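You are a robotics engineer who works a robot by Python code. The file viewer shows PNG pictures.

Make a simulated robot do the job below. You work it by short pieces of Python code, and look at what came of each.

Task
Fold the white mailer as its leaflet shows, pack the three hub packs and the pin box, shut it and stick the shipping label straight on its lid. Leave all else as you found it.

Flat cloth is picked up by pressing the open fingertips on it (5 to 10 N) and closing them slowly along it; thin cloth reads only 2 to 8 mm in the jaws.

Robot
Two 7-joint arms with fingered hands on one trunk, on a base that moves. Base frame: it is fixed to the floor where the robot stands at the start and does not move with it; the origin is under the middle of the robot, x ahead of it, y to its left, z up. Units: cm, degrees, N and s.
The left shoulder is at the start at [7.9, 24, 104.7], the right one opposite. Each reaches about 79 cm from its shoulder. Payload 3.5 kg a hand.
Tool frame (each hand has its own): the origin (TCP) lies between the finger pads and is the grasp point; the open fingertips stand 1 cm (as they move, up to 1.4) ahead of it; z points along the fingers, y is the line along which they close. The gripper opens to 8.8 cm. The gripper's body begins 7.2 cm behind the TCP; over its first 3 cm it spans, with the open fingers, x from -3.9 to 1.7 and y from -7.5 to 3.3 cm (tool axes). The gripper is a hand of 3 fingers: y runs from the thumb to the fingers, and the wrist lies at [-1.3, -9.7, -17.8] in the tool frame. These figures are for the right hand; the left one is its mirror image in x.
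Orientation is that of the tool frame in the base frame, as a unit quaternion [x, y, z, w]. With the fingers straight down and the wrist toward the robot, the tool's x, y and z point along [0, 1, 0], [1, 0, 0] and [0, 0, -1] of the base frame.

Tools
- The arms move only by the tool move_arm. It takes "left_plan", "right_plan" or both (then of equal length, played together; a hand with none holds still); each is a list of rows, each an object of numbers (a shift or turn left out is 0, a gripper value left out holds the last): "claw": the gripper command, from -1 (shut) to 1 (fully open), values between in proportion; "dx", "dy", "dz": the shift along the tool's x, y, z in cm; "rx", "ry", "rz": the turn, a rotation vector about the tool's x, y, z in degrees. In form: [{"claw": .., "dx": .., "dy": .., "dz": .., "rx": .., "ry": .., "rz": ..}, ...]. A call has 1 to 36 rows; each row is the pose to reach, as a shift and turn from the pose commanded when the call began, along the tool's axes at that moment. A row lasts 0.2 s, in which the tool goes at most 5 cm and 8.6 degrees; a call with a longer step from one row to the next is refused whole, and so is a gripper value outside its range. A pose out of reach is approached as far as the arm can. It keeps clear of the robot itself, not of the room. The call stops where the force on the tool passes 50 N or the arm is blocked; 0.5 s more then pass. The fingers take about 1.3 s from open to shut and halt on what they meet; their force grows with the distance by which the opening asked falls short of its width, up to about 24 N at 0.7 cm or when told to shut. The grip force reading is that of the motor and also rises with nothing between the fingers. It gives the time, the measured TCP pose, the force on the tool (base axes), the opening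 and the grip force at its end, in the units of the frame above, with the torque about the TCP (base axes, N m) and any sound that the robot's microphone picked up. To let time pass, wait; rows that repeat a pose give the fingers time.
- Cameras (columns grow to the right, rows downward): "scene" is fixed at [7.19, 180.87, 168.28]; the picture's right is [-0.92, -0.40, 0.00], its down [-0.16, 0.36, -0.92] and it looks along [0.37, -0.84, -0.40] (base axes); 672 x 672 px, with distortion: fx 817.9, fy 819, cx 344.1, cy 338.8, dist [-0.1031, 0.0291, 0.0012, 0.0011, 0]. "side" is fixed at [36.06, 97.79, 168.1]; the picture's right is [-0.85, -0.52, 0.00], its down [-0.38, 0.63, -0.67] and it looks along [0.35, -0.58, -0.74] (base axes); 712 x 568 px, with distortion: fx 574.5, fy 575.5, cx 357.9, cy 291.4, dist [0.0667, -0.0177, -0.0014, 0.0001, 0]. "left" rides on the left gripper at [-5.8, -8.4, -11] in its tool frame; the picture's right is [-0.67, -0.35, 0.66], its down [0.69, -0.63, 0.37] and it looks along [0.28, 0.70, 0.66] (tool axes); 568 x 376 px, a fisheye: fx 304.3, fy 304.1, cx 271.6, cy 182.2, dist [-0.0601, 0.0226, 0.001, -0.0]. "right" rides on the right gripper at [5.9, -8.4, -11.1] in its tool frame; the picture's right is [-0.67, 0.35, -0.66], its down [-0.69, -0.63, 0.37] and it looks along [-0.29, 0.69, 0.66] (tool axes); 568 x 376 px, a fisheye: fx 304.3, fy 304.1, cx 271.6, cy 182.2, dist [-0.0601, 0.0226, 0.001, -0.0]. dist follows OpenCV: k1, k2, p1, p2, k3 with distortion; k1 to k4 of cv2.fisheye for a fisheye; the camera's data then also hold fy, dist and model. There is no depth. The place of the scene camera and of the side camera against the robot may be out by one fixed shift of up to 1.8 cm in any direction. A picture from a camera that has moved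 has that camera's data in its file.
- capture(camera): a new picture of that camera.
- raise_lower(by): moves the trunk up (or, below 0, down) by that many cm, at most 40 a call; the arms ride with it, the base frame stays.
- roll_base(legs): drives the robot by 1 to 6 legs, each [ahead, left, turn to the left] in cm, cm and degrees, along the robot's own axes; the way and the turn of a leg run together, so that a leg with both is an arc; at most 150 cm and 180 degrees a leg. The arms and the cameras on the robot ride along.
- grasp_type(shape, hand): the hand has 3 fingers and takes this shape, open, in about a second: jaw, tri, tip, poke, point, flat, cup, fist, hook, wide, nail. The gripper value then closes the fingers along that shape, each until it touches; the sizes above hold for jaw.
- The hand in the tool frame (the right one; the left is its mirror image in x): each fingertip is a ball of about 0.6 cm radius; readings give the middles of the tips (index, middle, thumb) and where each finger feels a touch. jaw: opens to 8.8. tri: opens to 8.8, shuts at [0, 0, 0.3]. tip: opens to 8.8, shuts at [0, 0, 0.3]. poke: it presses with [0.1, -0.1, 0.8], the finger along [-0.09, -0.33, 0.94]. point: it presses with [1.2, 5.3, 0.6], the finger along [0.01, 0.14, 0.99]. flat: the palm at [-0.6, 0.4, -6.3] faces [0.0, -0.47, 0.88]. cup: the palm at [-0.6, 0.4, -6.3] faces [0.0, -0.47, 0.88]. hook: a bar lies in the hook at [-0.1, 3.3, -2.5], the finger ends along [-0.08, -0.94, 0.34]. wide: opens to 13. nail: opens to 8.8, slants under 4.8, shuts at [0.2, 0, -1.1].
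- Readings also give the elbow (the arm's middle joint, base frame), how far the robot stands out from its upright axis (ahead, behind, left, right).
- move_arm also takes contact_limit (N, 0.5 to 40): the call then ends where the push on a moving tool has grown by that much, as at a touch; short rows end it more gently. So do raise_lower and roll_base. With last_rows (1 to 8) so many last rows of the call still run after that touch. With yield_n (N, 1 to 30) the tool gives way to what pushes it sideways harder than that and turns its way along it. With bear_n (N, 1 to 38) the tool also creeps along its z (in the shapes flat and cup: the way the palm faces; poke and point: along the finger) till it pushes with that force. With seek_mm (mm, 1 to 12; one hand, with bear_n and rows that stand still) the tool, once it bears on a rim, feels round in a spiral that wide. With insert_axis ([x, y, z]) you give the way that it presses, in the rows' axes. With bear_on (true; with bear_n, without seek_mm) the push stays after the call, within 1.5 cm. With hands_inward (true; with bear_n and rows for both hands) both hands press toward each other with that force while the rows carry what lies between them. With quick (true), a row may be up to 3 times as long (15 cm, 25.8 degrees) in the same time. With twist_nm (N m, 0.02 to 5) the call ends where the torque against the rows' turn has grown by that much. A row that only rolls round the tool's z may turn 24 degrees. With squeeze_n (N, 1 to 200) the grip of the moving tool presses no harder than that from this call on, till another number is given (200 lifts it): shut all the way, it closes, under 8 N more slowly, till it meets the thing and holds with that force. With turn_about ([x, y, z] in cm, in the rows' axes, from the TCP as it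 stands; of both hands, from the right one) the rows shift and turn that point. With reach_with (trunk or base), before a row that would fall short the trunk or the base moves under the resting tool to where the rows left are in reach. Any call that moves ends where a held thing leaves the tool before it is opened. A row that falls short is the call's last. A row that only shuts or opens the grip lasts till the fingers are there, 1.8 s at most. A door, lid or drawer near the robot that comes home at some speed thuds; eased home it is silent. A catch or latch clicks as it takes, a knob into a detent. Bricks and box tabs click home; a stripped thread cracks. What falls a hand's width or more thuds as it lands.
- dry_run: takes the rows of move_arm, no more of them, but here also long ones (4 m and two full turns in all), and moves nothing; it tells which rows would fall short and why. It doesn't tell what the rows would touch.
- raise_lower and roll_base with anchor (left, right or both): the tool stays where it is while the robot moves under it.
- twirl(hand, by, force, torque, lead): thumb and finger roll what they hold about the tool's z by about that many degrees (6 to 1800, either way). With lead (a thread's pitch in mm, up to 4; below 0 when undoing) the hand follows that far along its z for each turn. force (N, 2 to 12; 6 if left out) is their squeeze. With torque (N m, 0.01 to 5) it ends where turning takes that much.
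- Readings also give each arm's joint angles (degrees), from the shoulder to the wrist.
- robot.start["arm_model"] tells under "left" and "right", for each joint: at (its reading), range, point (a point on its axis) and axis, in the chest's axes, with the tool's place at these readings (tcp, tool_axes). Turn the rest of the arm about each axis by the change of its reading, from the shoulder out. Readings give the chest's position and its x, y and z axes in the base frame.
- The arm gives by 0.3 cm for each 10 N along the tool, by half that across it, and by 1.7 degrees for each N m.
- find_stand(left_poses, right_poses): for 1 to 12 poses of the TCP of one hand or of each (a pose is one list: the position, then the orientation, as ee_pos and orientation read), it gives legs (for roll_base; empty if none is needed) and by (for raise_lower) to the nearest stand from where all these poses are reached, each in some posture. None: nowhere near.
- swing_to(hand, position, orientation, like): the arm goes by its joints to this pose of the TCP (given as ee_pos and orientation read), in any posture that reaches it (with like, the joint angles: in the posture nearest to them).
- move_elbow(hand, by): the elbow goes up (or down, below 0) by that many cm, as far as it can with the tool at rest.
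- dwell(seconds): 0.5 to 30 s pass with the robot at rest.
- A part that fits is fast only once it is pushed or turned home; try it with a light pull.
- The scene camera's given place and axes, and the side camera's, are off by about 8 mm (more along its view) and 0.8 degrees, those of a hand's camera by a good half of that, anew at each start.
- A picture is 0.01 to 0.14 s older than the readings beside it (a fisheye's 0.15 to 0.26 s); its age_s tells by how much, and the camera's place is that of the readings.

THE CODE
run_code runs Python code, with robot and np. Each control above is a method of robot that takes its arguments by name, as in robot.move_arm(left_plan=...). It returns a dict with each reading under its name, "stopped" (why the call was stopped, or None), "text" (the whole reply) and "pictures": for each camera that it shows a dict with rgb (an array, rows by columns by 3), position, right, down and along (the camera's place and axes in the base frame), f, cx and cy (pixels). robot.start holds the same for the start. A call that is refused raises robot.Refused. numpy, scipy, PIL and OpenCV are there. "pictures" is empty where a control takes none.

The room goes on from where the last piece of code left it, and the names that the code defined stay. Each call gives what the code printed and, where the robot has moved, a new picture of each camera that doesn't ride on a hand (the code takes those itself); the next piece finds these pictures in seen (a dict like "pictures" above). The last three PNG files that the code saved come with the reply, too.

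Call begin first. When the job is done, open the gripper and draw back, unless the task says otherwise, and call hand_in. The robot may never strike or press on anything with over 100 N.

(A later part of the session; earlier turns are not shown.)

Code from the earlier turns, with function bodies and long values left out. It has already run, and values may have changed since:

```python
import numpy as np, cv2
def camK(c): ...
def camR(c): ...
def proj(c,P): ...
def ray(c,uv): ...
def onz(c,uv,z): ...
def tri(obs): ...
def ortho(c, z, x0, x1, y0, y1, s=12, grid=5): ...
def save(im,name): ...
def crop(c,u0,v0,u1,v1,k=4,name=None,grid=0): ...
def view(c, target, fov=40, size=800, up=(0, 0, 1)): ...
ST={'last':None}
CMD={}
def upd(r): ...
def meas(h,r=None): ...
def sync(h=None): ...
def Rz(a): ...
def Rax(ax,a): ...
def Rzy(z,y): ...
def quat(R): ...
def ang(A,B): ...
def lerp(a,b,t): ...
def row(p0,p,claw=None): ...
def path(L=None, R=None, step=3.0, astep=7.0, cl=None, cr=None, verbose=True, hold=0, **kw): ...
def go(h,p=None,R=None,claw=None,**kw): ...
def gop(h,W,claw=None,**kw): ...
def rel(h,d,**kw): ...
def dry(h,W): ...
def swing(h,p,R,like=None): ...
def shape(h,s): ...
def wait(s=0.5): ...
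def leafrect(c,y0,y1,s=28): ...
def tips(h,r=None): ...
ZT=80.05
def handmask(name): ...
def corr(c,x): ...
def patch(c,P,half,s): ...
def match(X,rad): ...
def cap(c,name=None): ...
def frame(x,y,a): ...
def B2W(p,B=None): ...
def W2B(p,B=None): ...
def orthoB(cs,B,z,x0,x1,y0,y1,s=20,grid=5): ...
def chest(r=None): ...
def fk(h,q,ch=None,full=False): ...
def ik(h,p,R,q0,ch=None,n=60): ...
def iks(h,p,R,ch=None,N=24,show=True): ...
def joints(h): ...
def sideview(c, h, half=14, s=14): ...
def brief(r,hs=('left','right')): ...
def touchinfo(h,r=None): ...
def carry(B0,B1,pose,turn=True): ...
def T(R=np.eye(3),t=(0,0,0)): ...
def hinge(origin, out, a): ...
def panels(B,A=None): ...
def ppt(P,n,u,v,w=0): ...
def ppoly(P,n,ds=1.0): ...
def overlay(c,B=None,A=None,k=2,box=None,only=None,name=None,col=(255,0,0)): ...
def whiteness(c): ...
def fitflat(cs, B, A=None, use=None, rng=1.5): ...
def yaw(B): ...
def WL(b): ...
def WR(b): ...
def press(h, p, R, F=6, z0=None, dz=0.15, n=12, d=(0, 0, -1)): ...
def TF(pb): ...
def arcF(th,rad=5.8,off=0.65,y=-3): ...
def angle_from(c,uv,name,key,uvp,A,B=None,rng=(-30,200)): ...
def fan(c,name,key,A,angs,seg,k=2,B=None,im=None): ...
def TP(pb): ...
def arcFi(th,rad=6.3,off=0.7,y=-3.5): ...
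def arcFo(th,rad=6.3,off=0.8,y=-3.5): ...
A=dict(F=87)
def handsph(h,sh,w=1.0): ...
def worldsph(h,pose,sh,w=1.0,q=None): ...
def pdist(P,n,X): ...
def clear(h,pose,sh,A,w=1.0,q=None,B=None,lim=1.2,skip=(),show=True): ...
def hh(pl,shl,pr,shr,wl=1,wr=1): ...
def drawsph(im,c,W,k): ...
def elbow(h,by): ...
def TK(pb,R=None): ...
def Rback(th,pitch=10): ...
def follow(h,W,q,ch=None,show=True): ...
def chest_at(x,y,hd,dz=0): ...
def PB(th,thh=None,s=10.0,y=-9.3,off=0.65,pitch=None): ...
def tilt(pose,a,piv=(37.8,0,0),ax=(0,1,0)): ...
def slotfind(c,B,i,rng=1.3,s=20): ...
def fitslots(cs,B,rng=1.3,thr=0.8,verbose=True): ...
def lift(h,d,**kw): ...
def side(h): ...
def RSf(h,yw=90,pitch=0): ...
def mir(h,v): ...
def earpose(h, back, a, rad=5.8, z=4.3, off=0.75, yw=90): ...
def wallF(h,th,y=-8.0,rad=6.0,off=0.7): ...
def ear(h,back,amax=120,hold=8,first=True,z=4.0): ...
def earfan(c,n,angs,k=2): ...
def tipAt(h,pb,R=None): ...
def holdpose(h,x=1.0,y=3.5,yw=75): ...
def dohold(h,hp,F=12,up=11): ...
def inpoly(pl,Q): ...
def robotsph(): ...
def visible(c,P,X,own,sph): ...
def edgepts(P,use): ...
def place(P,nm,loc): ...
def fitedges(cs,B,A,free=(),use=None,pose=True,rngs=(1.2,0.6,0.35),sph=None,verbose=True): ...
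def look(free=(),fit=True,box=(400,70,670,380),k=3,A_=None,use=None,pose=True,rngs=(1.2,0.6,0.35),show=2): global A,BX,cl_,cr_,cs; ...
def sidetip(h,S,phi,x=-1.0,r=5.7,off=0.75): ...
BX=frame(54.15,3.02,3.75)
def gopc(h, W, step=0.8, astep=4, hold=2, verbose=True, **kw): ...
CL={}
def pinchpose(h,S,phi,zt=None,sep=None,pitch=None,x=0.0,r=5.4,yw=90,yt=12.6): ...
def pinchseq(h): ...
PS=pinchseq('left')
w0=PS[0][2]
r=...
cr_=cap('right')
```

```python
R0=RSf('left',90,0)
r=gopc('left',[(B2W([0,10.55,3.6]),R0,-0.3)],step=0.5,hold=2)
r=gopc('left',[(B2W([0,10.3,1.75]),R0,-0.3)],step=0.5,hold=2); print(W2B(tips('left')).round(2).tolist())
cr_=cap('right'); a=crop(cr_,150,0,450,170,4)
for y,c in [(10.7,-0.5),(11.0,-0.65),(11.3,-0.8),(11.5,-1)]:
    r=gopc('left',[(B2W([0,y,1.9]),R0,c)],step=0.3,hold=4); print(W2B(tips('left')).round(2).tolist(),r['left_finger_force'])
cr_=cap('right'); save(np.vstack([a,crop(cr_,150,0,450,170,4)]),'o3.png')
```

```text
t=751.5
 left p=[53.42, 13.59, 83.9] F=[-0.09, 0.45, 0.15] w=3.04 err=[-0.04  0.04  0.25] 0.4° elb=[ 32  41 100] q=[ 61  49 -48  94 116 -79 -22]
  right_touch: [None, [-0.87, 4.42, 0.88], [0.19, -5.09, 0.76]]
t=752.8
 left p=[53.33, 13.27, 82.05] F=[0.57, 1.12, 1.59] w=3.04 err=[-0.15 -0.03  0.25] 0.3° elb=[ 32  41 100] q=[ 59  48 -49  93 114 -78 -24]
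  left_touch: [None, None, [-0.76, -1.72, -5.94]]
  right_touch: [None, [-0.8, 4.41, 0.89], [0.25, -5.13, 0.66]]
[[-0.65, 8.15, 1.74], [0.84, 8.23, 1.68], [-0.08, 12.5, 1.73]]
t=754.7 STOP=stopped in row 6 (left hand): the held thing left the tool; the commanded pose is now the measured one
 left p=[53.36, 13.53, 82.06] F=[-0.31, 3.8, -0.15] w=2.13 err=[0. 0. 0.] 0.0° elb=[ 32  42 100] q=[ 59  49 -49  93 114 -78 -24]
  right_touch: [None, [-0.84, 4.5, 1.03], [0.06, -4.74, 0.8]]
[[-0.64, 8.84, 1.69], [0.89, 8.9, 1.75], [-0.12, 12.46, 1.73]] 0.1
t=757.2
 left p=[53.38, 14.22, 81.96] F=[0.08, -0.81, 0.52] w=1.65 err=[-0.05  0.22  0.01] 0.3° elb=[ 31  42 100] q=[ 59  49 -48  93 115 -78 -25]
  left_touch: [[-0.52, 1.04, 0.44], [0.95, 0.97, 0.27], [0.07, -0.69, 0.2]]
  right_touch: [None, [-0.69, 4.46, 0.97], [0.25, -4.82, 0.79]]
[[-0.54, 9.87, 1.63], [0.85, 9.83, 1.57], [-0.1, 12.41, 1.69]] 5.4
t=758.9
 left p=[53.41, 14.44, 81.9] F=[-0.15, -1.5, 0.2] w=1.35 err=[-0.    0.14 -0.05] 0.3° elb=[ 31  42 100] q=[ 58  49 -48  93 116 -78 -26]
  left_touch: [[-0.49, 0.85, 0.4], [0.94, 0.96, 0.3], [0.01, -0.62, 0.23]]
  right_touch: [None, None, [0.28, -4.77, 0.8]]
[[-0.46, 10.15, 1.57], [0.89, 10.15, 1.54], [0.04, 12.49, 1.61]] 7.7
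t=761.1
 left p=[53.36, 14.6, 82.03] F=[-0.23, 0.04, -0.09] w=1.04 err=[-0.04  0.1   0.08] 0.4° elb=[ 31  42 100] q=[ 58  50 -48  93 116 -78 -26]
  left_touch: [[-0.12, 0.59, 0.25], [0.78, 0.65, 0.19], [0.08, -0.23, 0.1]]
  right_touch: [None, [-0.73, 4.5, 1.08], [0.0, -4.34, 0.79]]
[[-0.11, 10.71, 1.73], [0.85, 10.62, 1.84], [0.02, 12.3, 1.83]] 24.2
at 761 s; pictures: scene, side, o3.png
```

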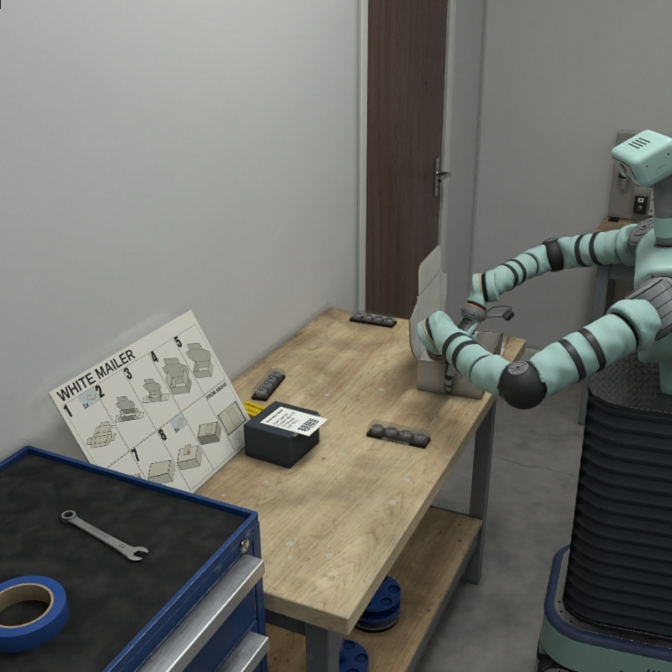

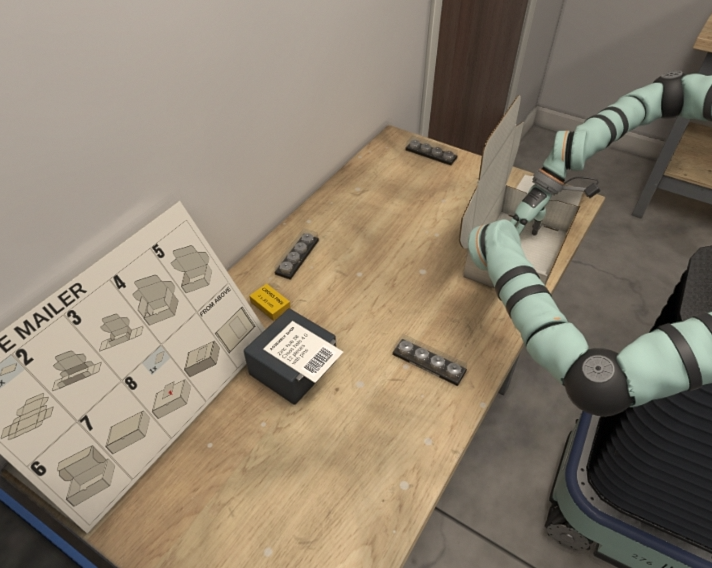

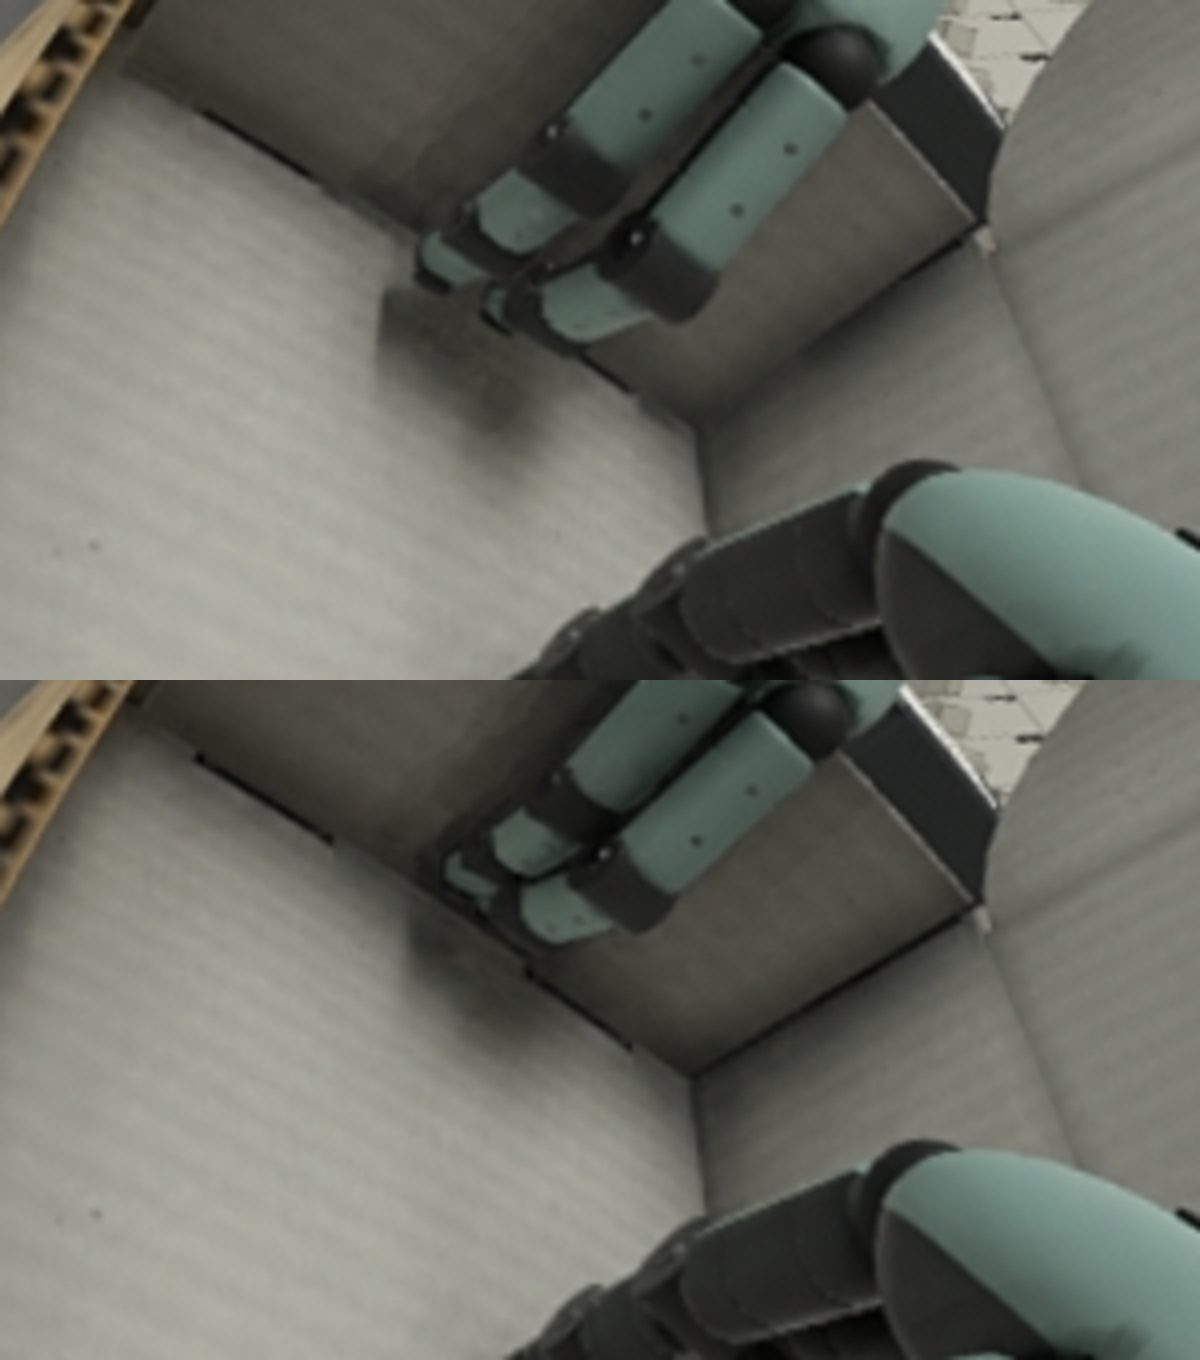

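```python
print([l for l in ST['last']['text'].split('\n') if 'sound' in l or 'click' in l or 'hear' in l])
r=wait(3)
a=crop(cap('right'),150,0,450,170,4)
r=gopc('left',[(B2W([0,11.3,1.95]),R0,-0.4)],step=0.3,hold=4); print(W2B(tips('left')).round(2).tolist(),r['left_finger_force'])
lift('left',[0,0,9])
cr_=cap('right'); save(np.vstack([a,crop(cr_,150,0,450,170,4)]),'o3.png')
look(free=('SL','IL','RL','F','K'),A_=dict(SL=90,RL=90,IL=90))
```

```text
[]
t=765.4
 left p=[53.3, 14.59, 82.13] F=[-0.44, 0.84, -0.57] w=2.46 err=[-0.11  0.29  0.13] 0.4° elb=[ 31  42 100] q=[ 59  49 -48  93 116 -78 -25]
  right_touch: [None, None, [0.22, -4.73, 0.8]]
  heard: click, click
[[-0.47, 9.86, 1.78], [0.77, 9.73, 1.85], [-0.08, 13.53, 1.92]] 0.1
edges [54.11  2.88] 3.6 {'SL': np.float64(90.4), 'IL': np.float64(93.5), 'RL': np.float64(80.5), 'F': np.float64(85.8), 'K': np.float64(87.6)} n [199, 225, 111] res 0.08
at 766 s; pictures: scene, side, o3.png, o2.png, o.png
```

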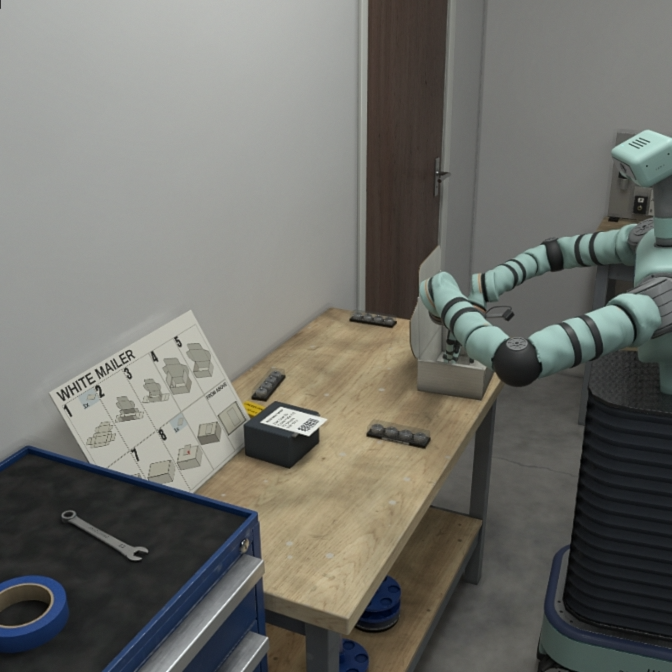

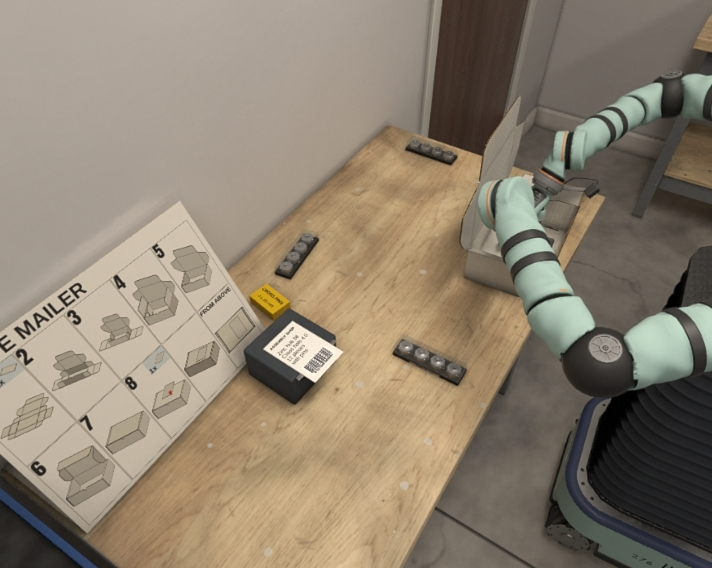

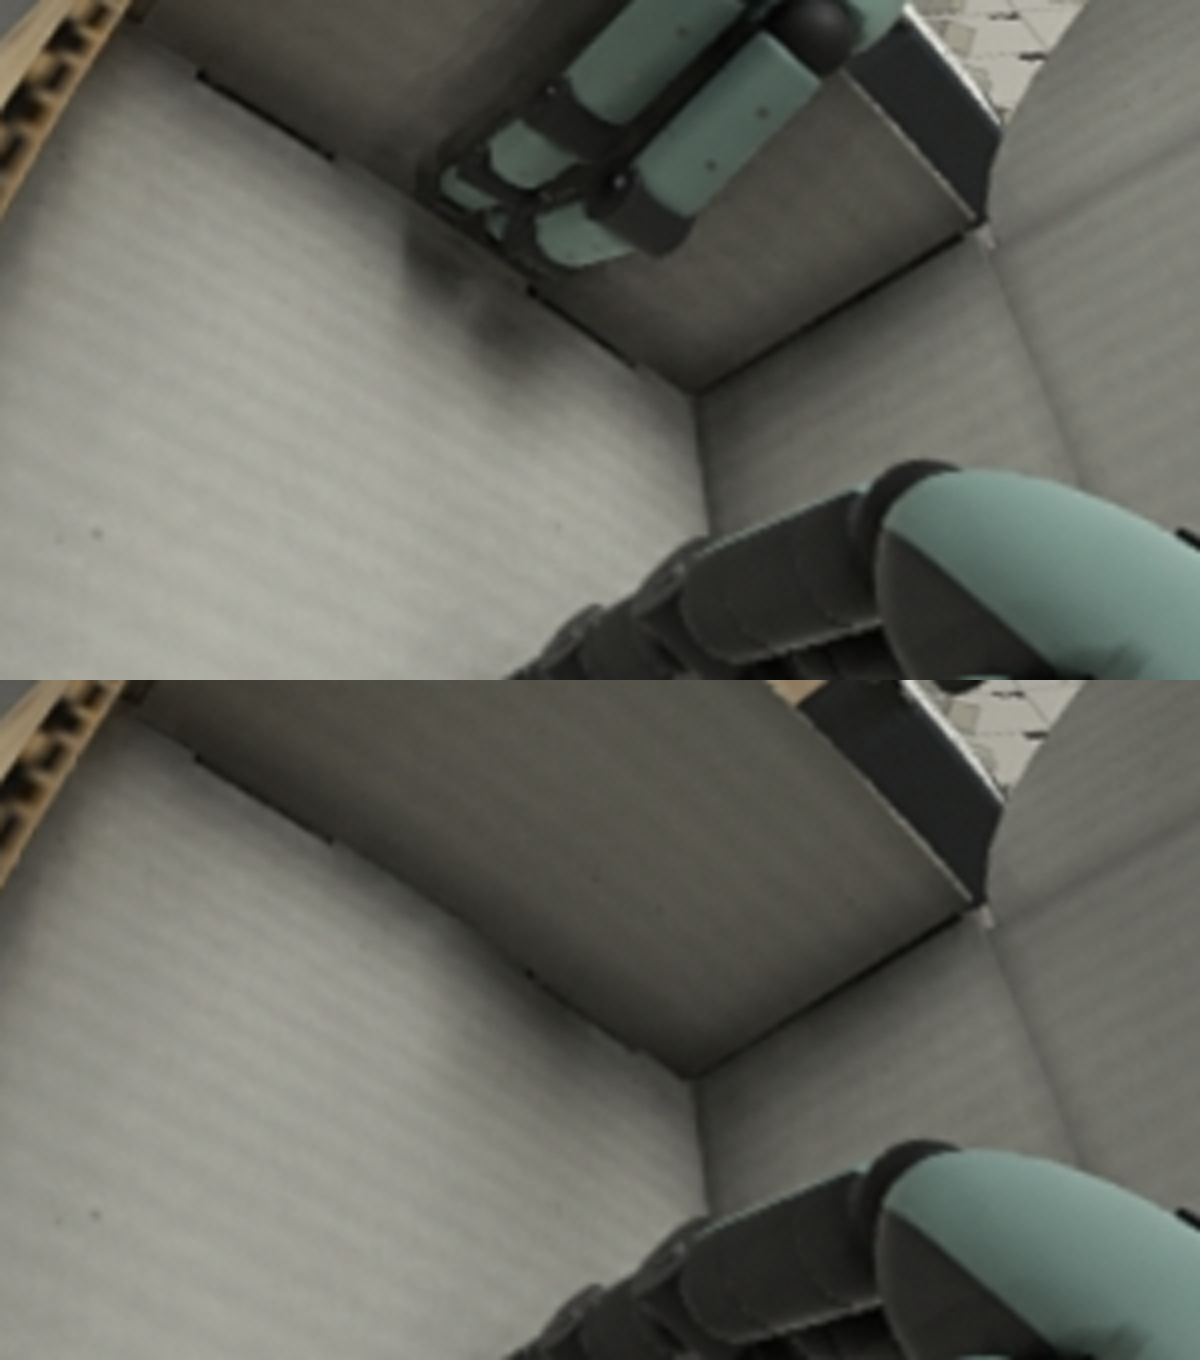

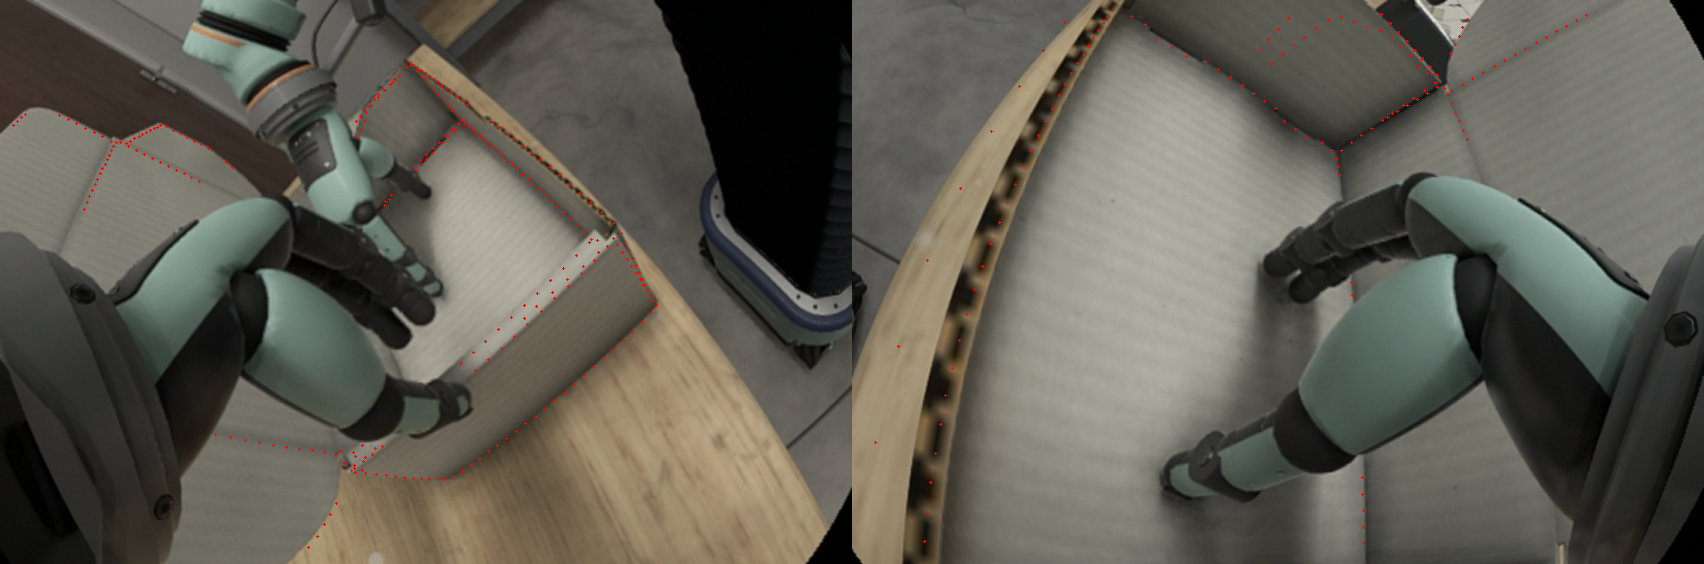

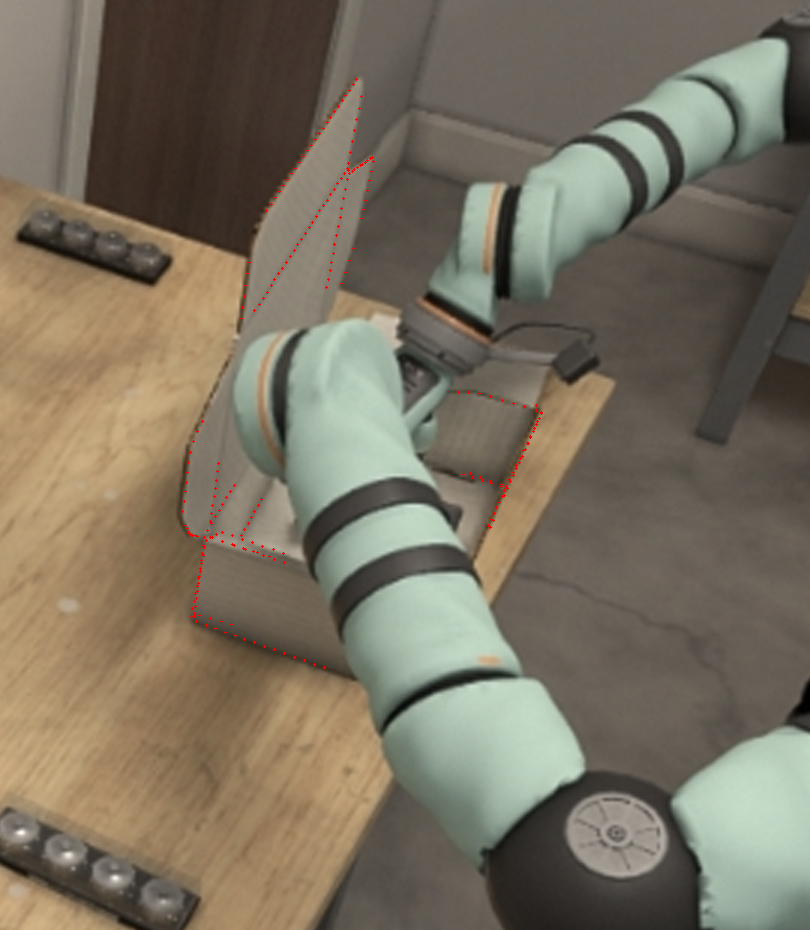

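```python
print(A); print(BX[0],yaw(BX))
print(ST['last']['text'])
look(fit=False)
sc=cap('scene','sc.png')
```

```text
{'F': np.float64(85.84793466775132), 'K': np.float64(87.57771238526686), 'FL': 93, 'FR': 91, 'KL': 93, 'KR': 93, 'SL': np.float64(90.39512937830548), 'SR': 0, 'RL': np.float64(80.54609580128154), 'RR': 0, 'IL': np.float64(93.53405405736629), 'IR': 0, 'D': 0, 'WL': np.float64(1.2881653927774186), 'WR': 0, 'U': 0}
[54.11019644  2.87899382 80.05      ] 3.604854217308055
clock: 766.5
left_ee_pos: [53.26, 14.54, 90.94]
left_orientation: [0.999, 0.034, -0.002, 0.001]
left_wrist_force: [0.2, 0.3, -0.5]
left_moment: [0.01, -0.05, 0.0]
left_width: 2.61
left_finger_force: 0.0
left_shape: jaw
left_fingertips: [[-0.48, 1.93, 0.33], [0.86, 1.87, 0.23], [0.03, -2.04, 0.29]]
left_joint angles: [67.1, 54.8, -46.8, 97.6, 124.9, -84.3, -16.6]
left_elbow: [32.27, 43.0, 104.73]
right_ee_pos: [55.09, -0.53, 81.1]
right_orientation: [0.186, 0.983, 0.008, 0.001]
right_wrist_force: [-0.4, -0.4, 3.3]
right_moment: [-0.13, 0.08, 0.0]
right_width: 7.39
right_finger_force: 0.1
right_shape: jaw
right_fingertips: [[0.54, 4.46, 0.35], [-0.98, 4.33, 0.34], [0.06, -4.47, 0.22]]
right_touch: [-, -, [0.14, -4.74, 0.77]]
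right_joint angles: [68.8, 45.3, -65.9, 99.3, 84.1, -56.0, 17.4]
right_elbow: [39.89, -36.04, 101.87]
left joints allow a turn about the tool's z of: [60.0, -130.0]
trunk travel left (down, up): [-19.3, 26.1]
robot x, y, heading: [4.06, -1.39, 4.1]
stands out: [57.1, 25.2, 49.5, 44.0]
chest position: [6.89, -0.9, 111.5]
chest axes: [[0.9803, 0.0724, -0.1836], [-0.0737, 0.9973, -0.0004], [0.183, 0.0139, 0.983]]
at 766 s; pictures: o2.png, o.png, sc.png
```

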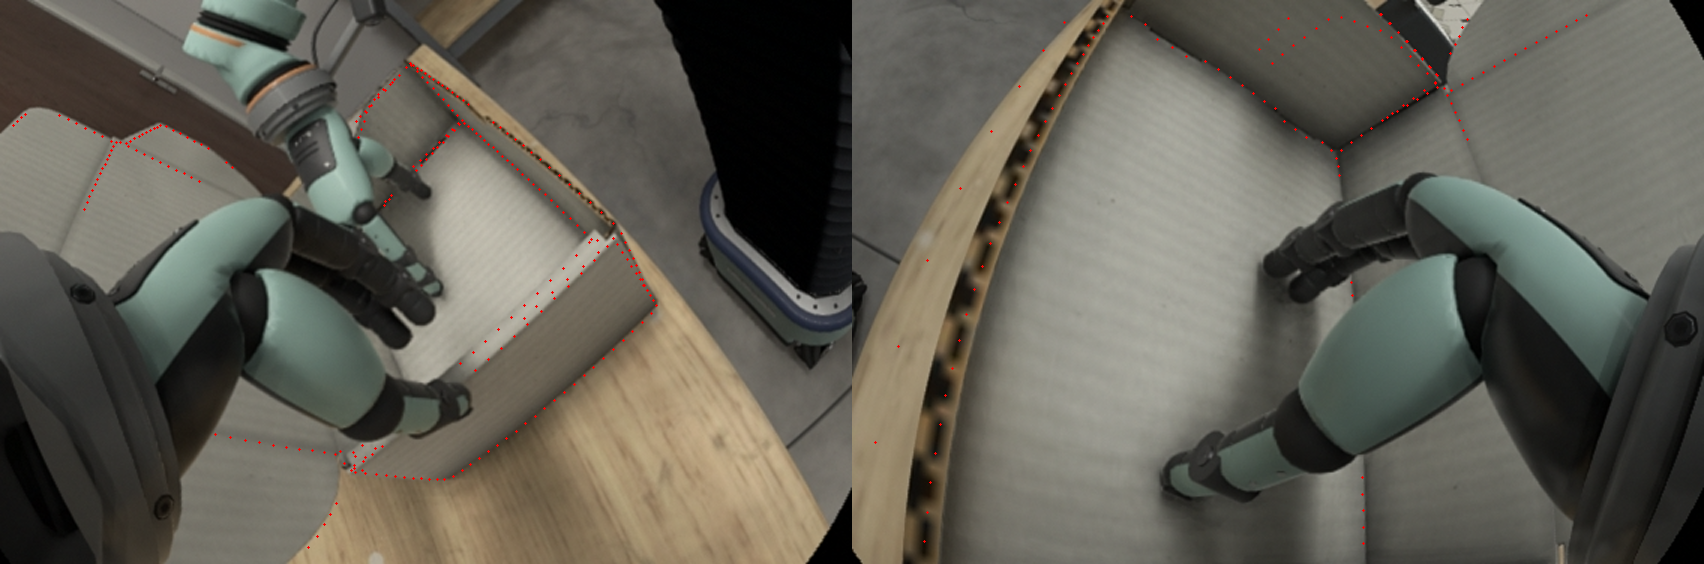

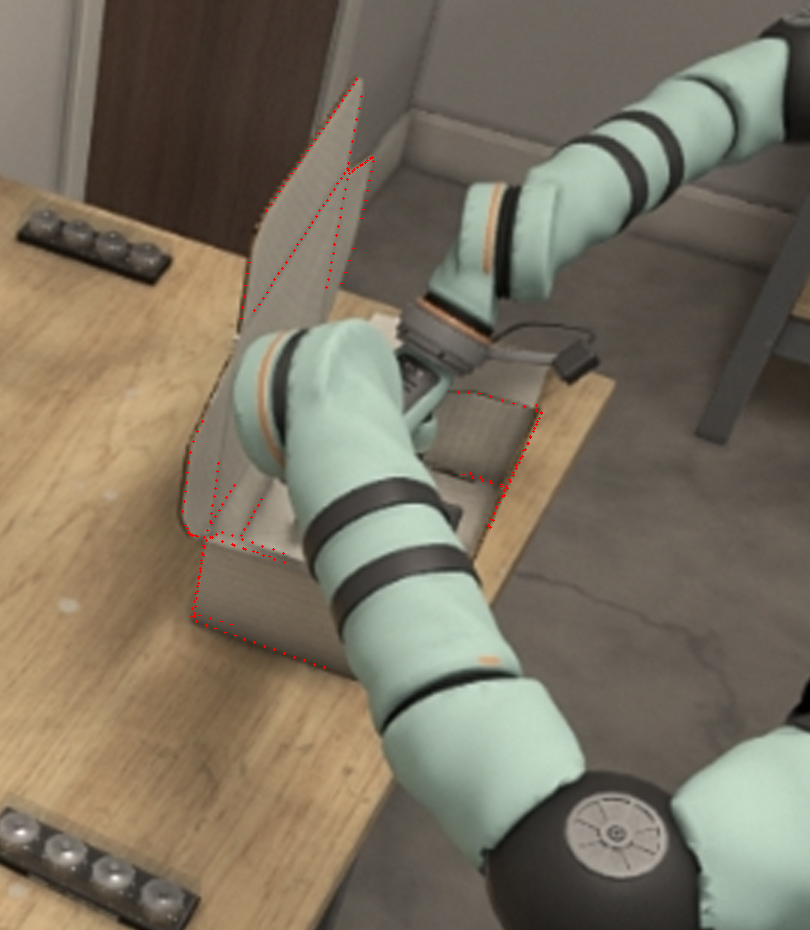

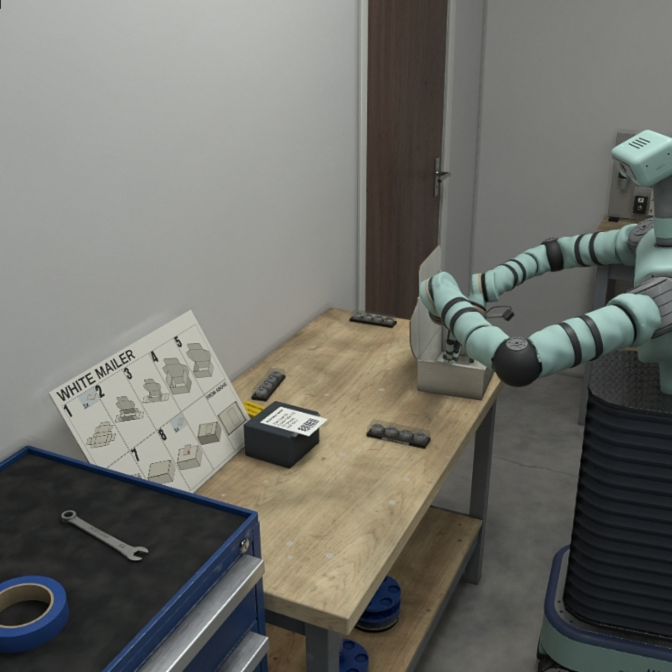

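```python
lift('right',[0,0,3],step=1.5)
p=B2W([0,-14,15.5]); Rr=RSf('right',80,0)
clear('right',(B2W([0.5,-3.5,13]),CMD['right'][1]),'jaw',A,0.85); clear('right',(p,Rr),'jaw',A,0.85)
gop('right',[(B2W([0.3,-3.5,13]),CMD['right'][1]),(p,Rr),(B2W([-1,-24,12]),RSf('right',90,0))])
print(joints('right'),ST['last']['right_elbow'])
look(free=('F','K','D'))
print(W2B(meas('left')[0]))
```

```text
right {}
right {}
t=770.9
 right p=[54.68, -21.15, 92.74] F=[0.3, 0.0, -0.7] w=7.46 err=[ 0.06 -0.01  0.69] 0.3° elb=[ 33 -47 110] q=[ 64  74 -48  99 140 -84 -32]
[ 64.1  74.2 -48.   98.7 140.4 -83.8 -31.9] [33.13, -47.36, 109.75]
edges [54.19  3.05] 3.82 {'F': np.float64(86.1), 'K': np.float64(88.5), 'D': np.float64(-1.1)} n [224, 294, 338] res 0.08
[ 0.07449903 11.45992163 10.95      ]
at 771 s; pictures: scene, side, o2.png, o.png
```

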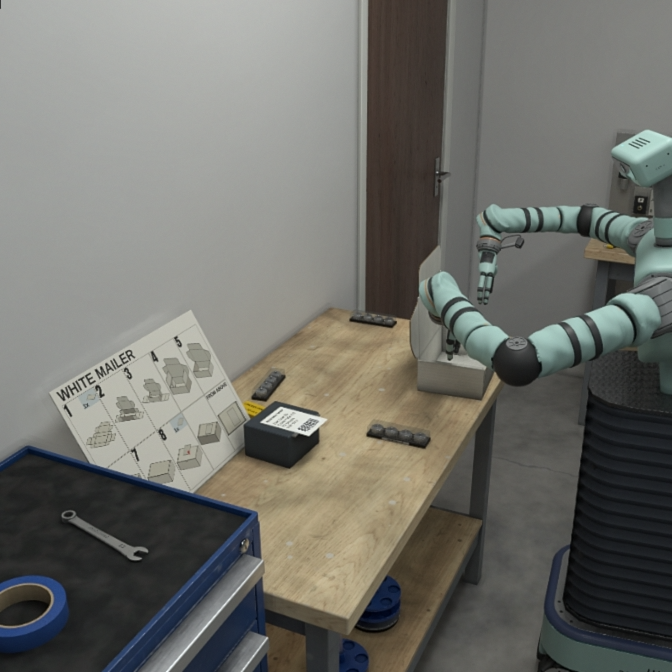

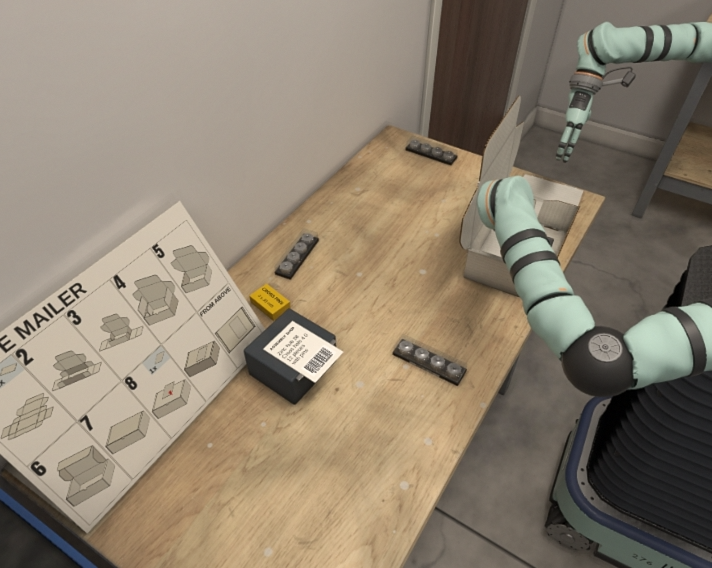

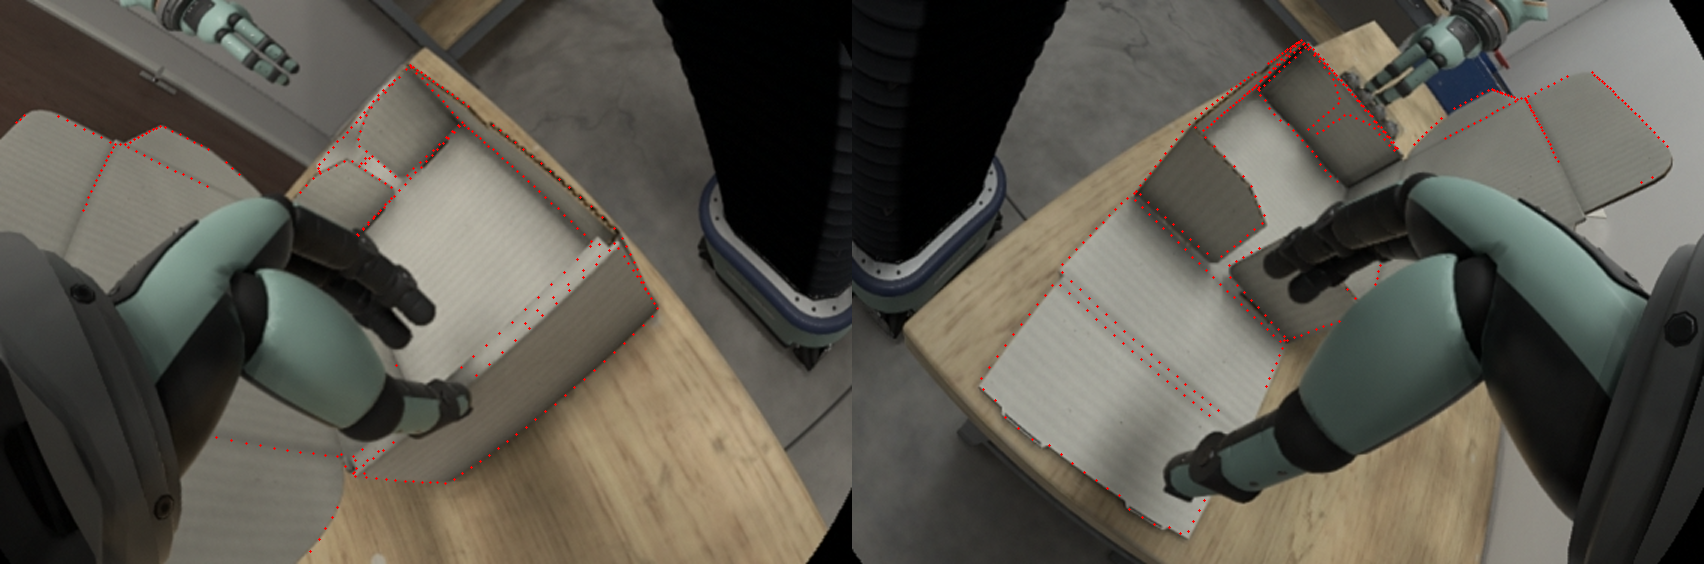

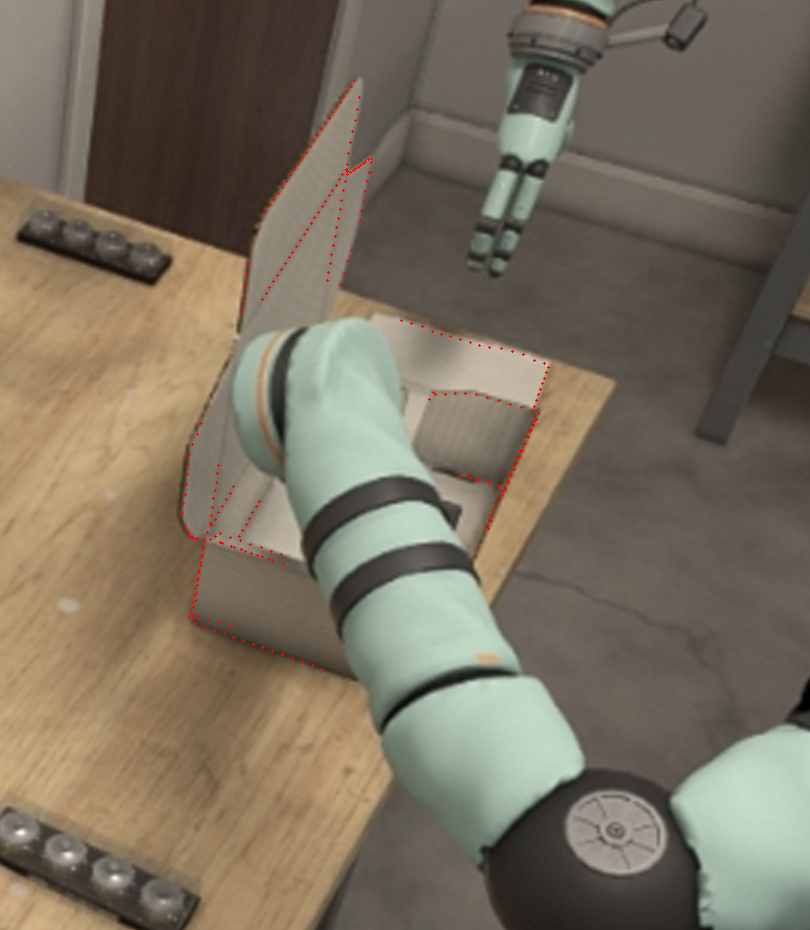

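```python
R0=RSf('left',90,0)
go('left',B2W([0,11.5,10.5]),R0,claw=-0.3,verbose=False)
go('left',B2W([0,11.5,6.0]),R0,step=1.5,contact_limit=4)
r=go('left',claw=-1,hold=5,squeeze_n=10); print(r['left_touch'] if 'left_touch' in r else None)
g0=CMD['left']
r=go('left',g0[0]+BX[1]@np.array([0,-4.3,0.05]),step=0.7,hold=2)
BX=(BX[0]+BX[1]@np.array([0,-4.3,0]),BX[1])
go('left',claw=-0.3,hold=4,squeeze_n=200); lift('left',[0,0,7],step=2); CL['left']=-0.3
look(free=('F','K','D'))
```

```text
t=774.5
 left p=[53.41, 14.82, 86.24] F=[-0.7, -0.7, 0.2] w=3.05 err=[-0.01  0.29  0.19] 0.4° elb=[ 32  43 102] q=[ 62  52 -47  96 120 -81 -21]
t=777.0
 left p=[53.39, 14.82, 86.22] F=[-0.15, -0.06, 0.12] w=0.57 err=[-0.03  0.29  0.17] 0.4° elb=[ 32  43 102] q=[ 62  52 -47  96 120 -81 -21]
  left_touch: [[-0.64, 0.42, 0.27], [1.05, 0.35, 0.35], [0.02, -0.66, 0.22]]
[[-0.64, 0.42, 0.27], [1.05, 0.35, 0.35], [0.02, -0.66, 0.22]]
t=778.9
 left p=[53.66, 10.44, 86.25] F=[-0.28, 0.09, 0.44] w=0.57 err=[-0.05  0.21  0.15] 0.2° elb=[ 34  40 102] q=[ 65  47 -50  95 116 -80 -17]
  left_touch: [[-0.51, 0.43, 0.3], [0.99, 0.42, 0.35], [-0.04, -0.58, 0.18]]
t=781.3
 left p=[53.66, 10.45, 86.25] F=[0.0, -0.02, 0.04] w=2.87 err=[-0.05  0.22  0.15] 0.4° elb=[ 34  40 102] q=[ 65  47 -50  95 116 -80 -17]
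edges [54.72 -1.08] 5.46 {'F': np.float64(86.7), 'K': np.float64(87.2), 'D': np.float64(0.7)} n [200, 264, 309] res 0.08
at 783 s; pictures: scene, side, o2.png, o.png
```

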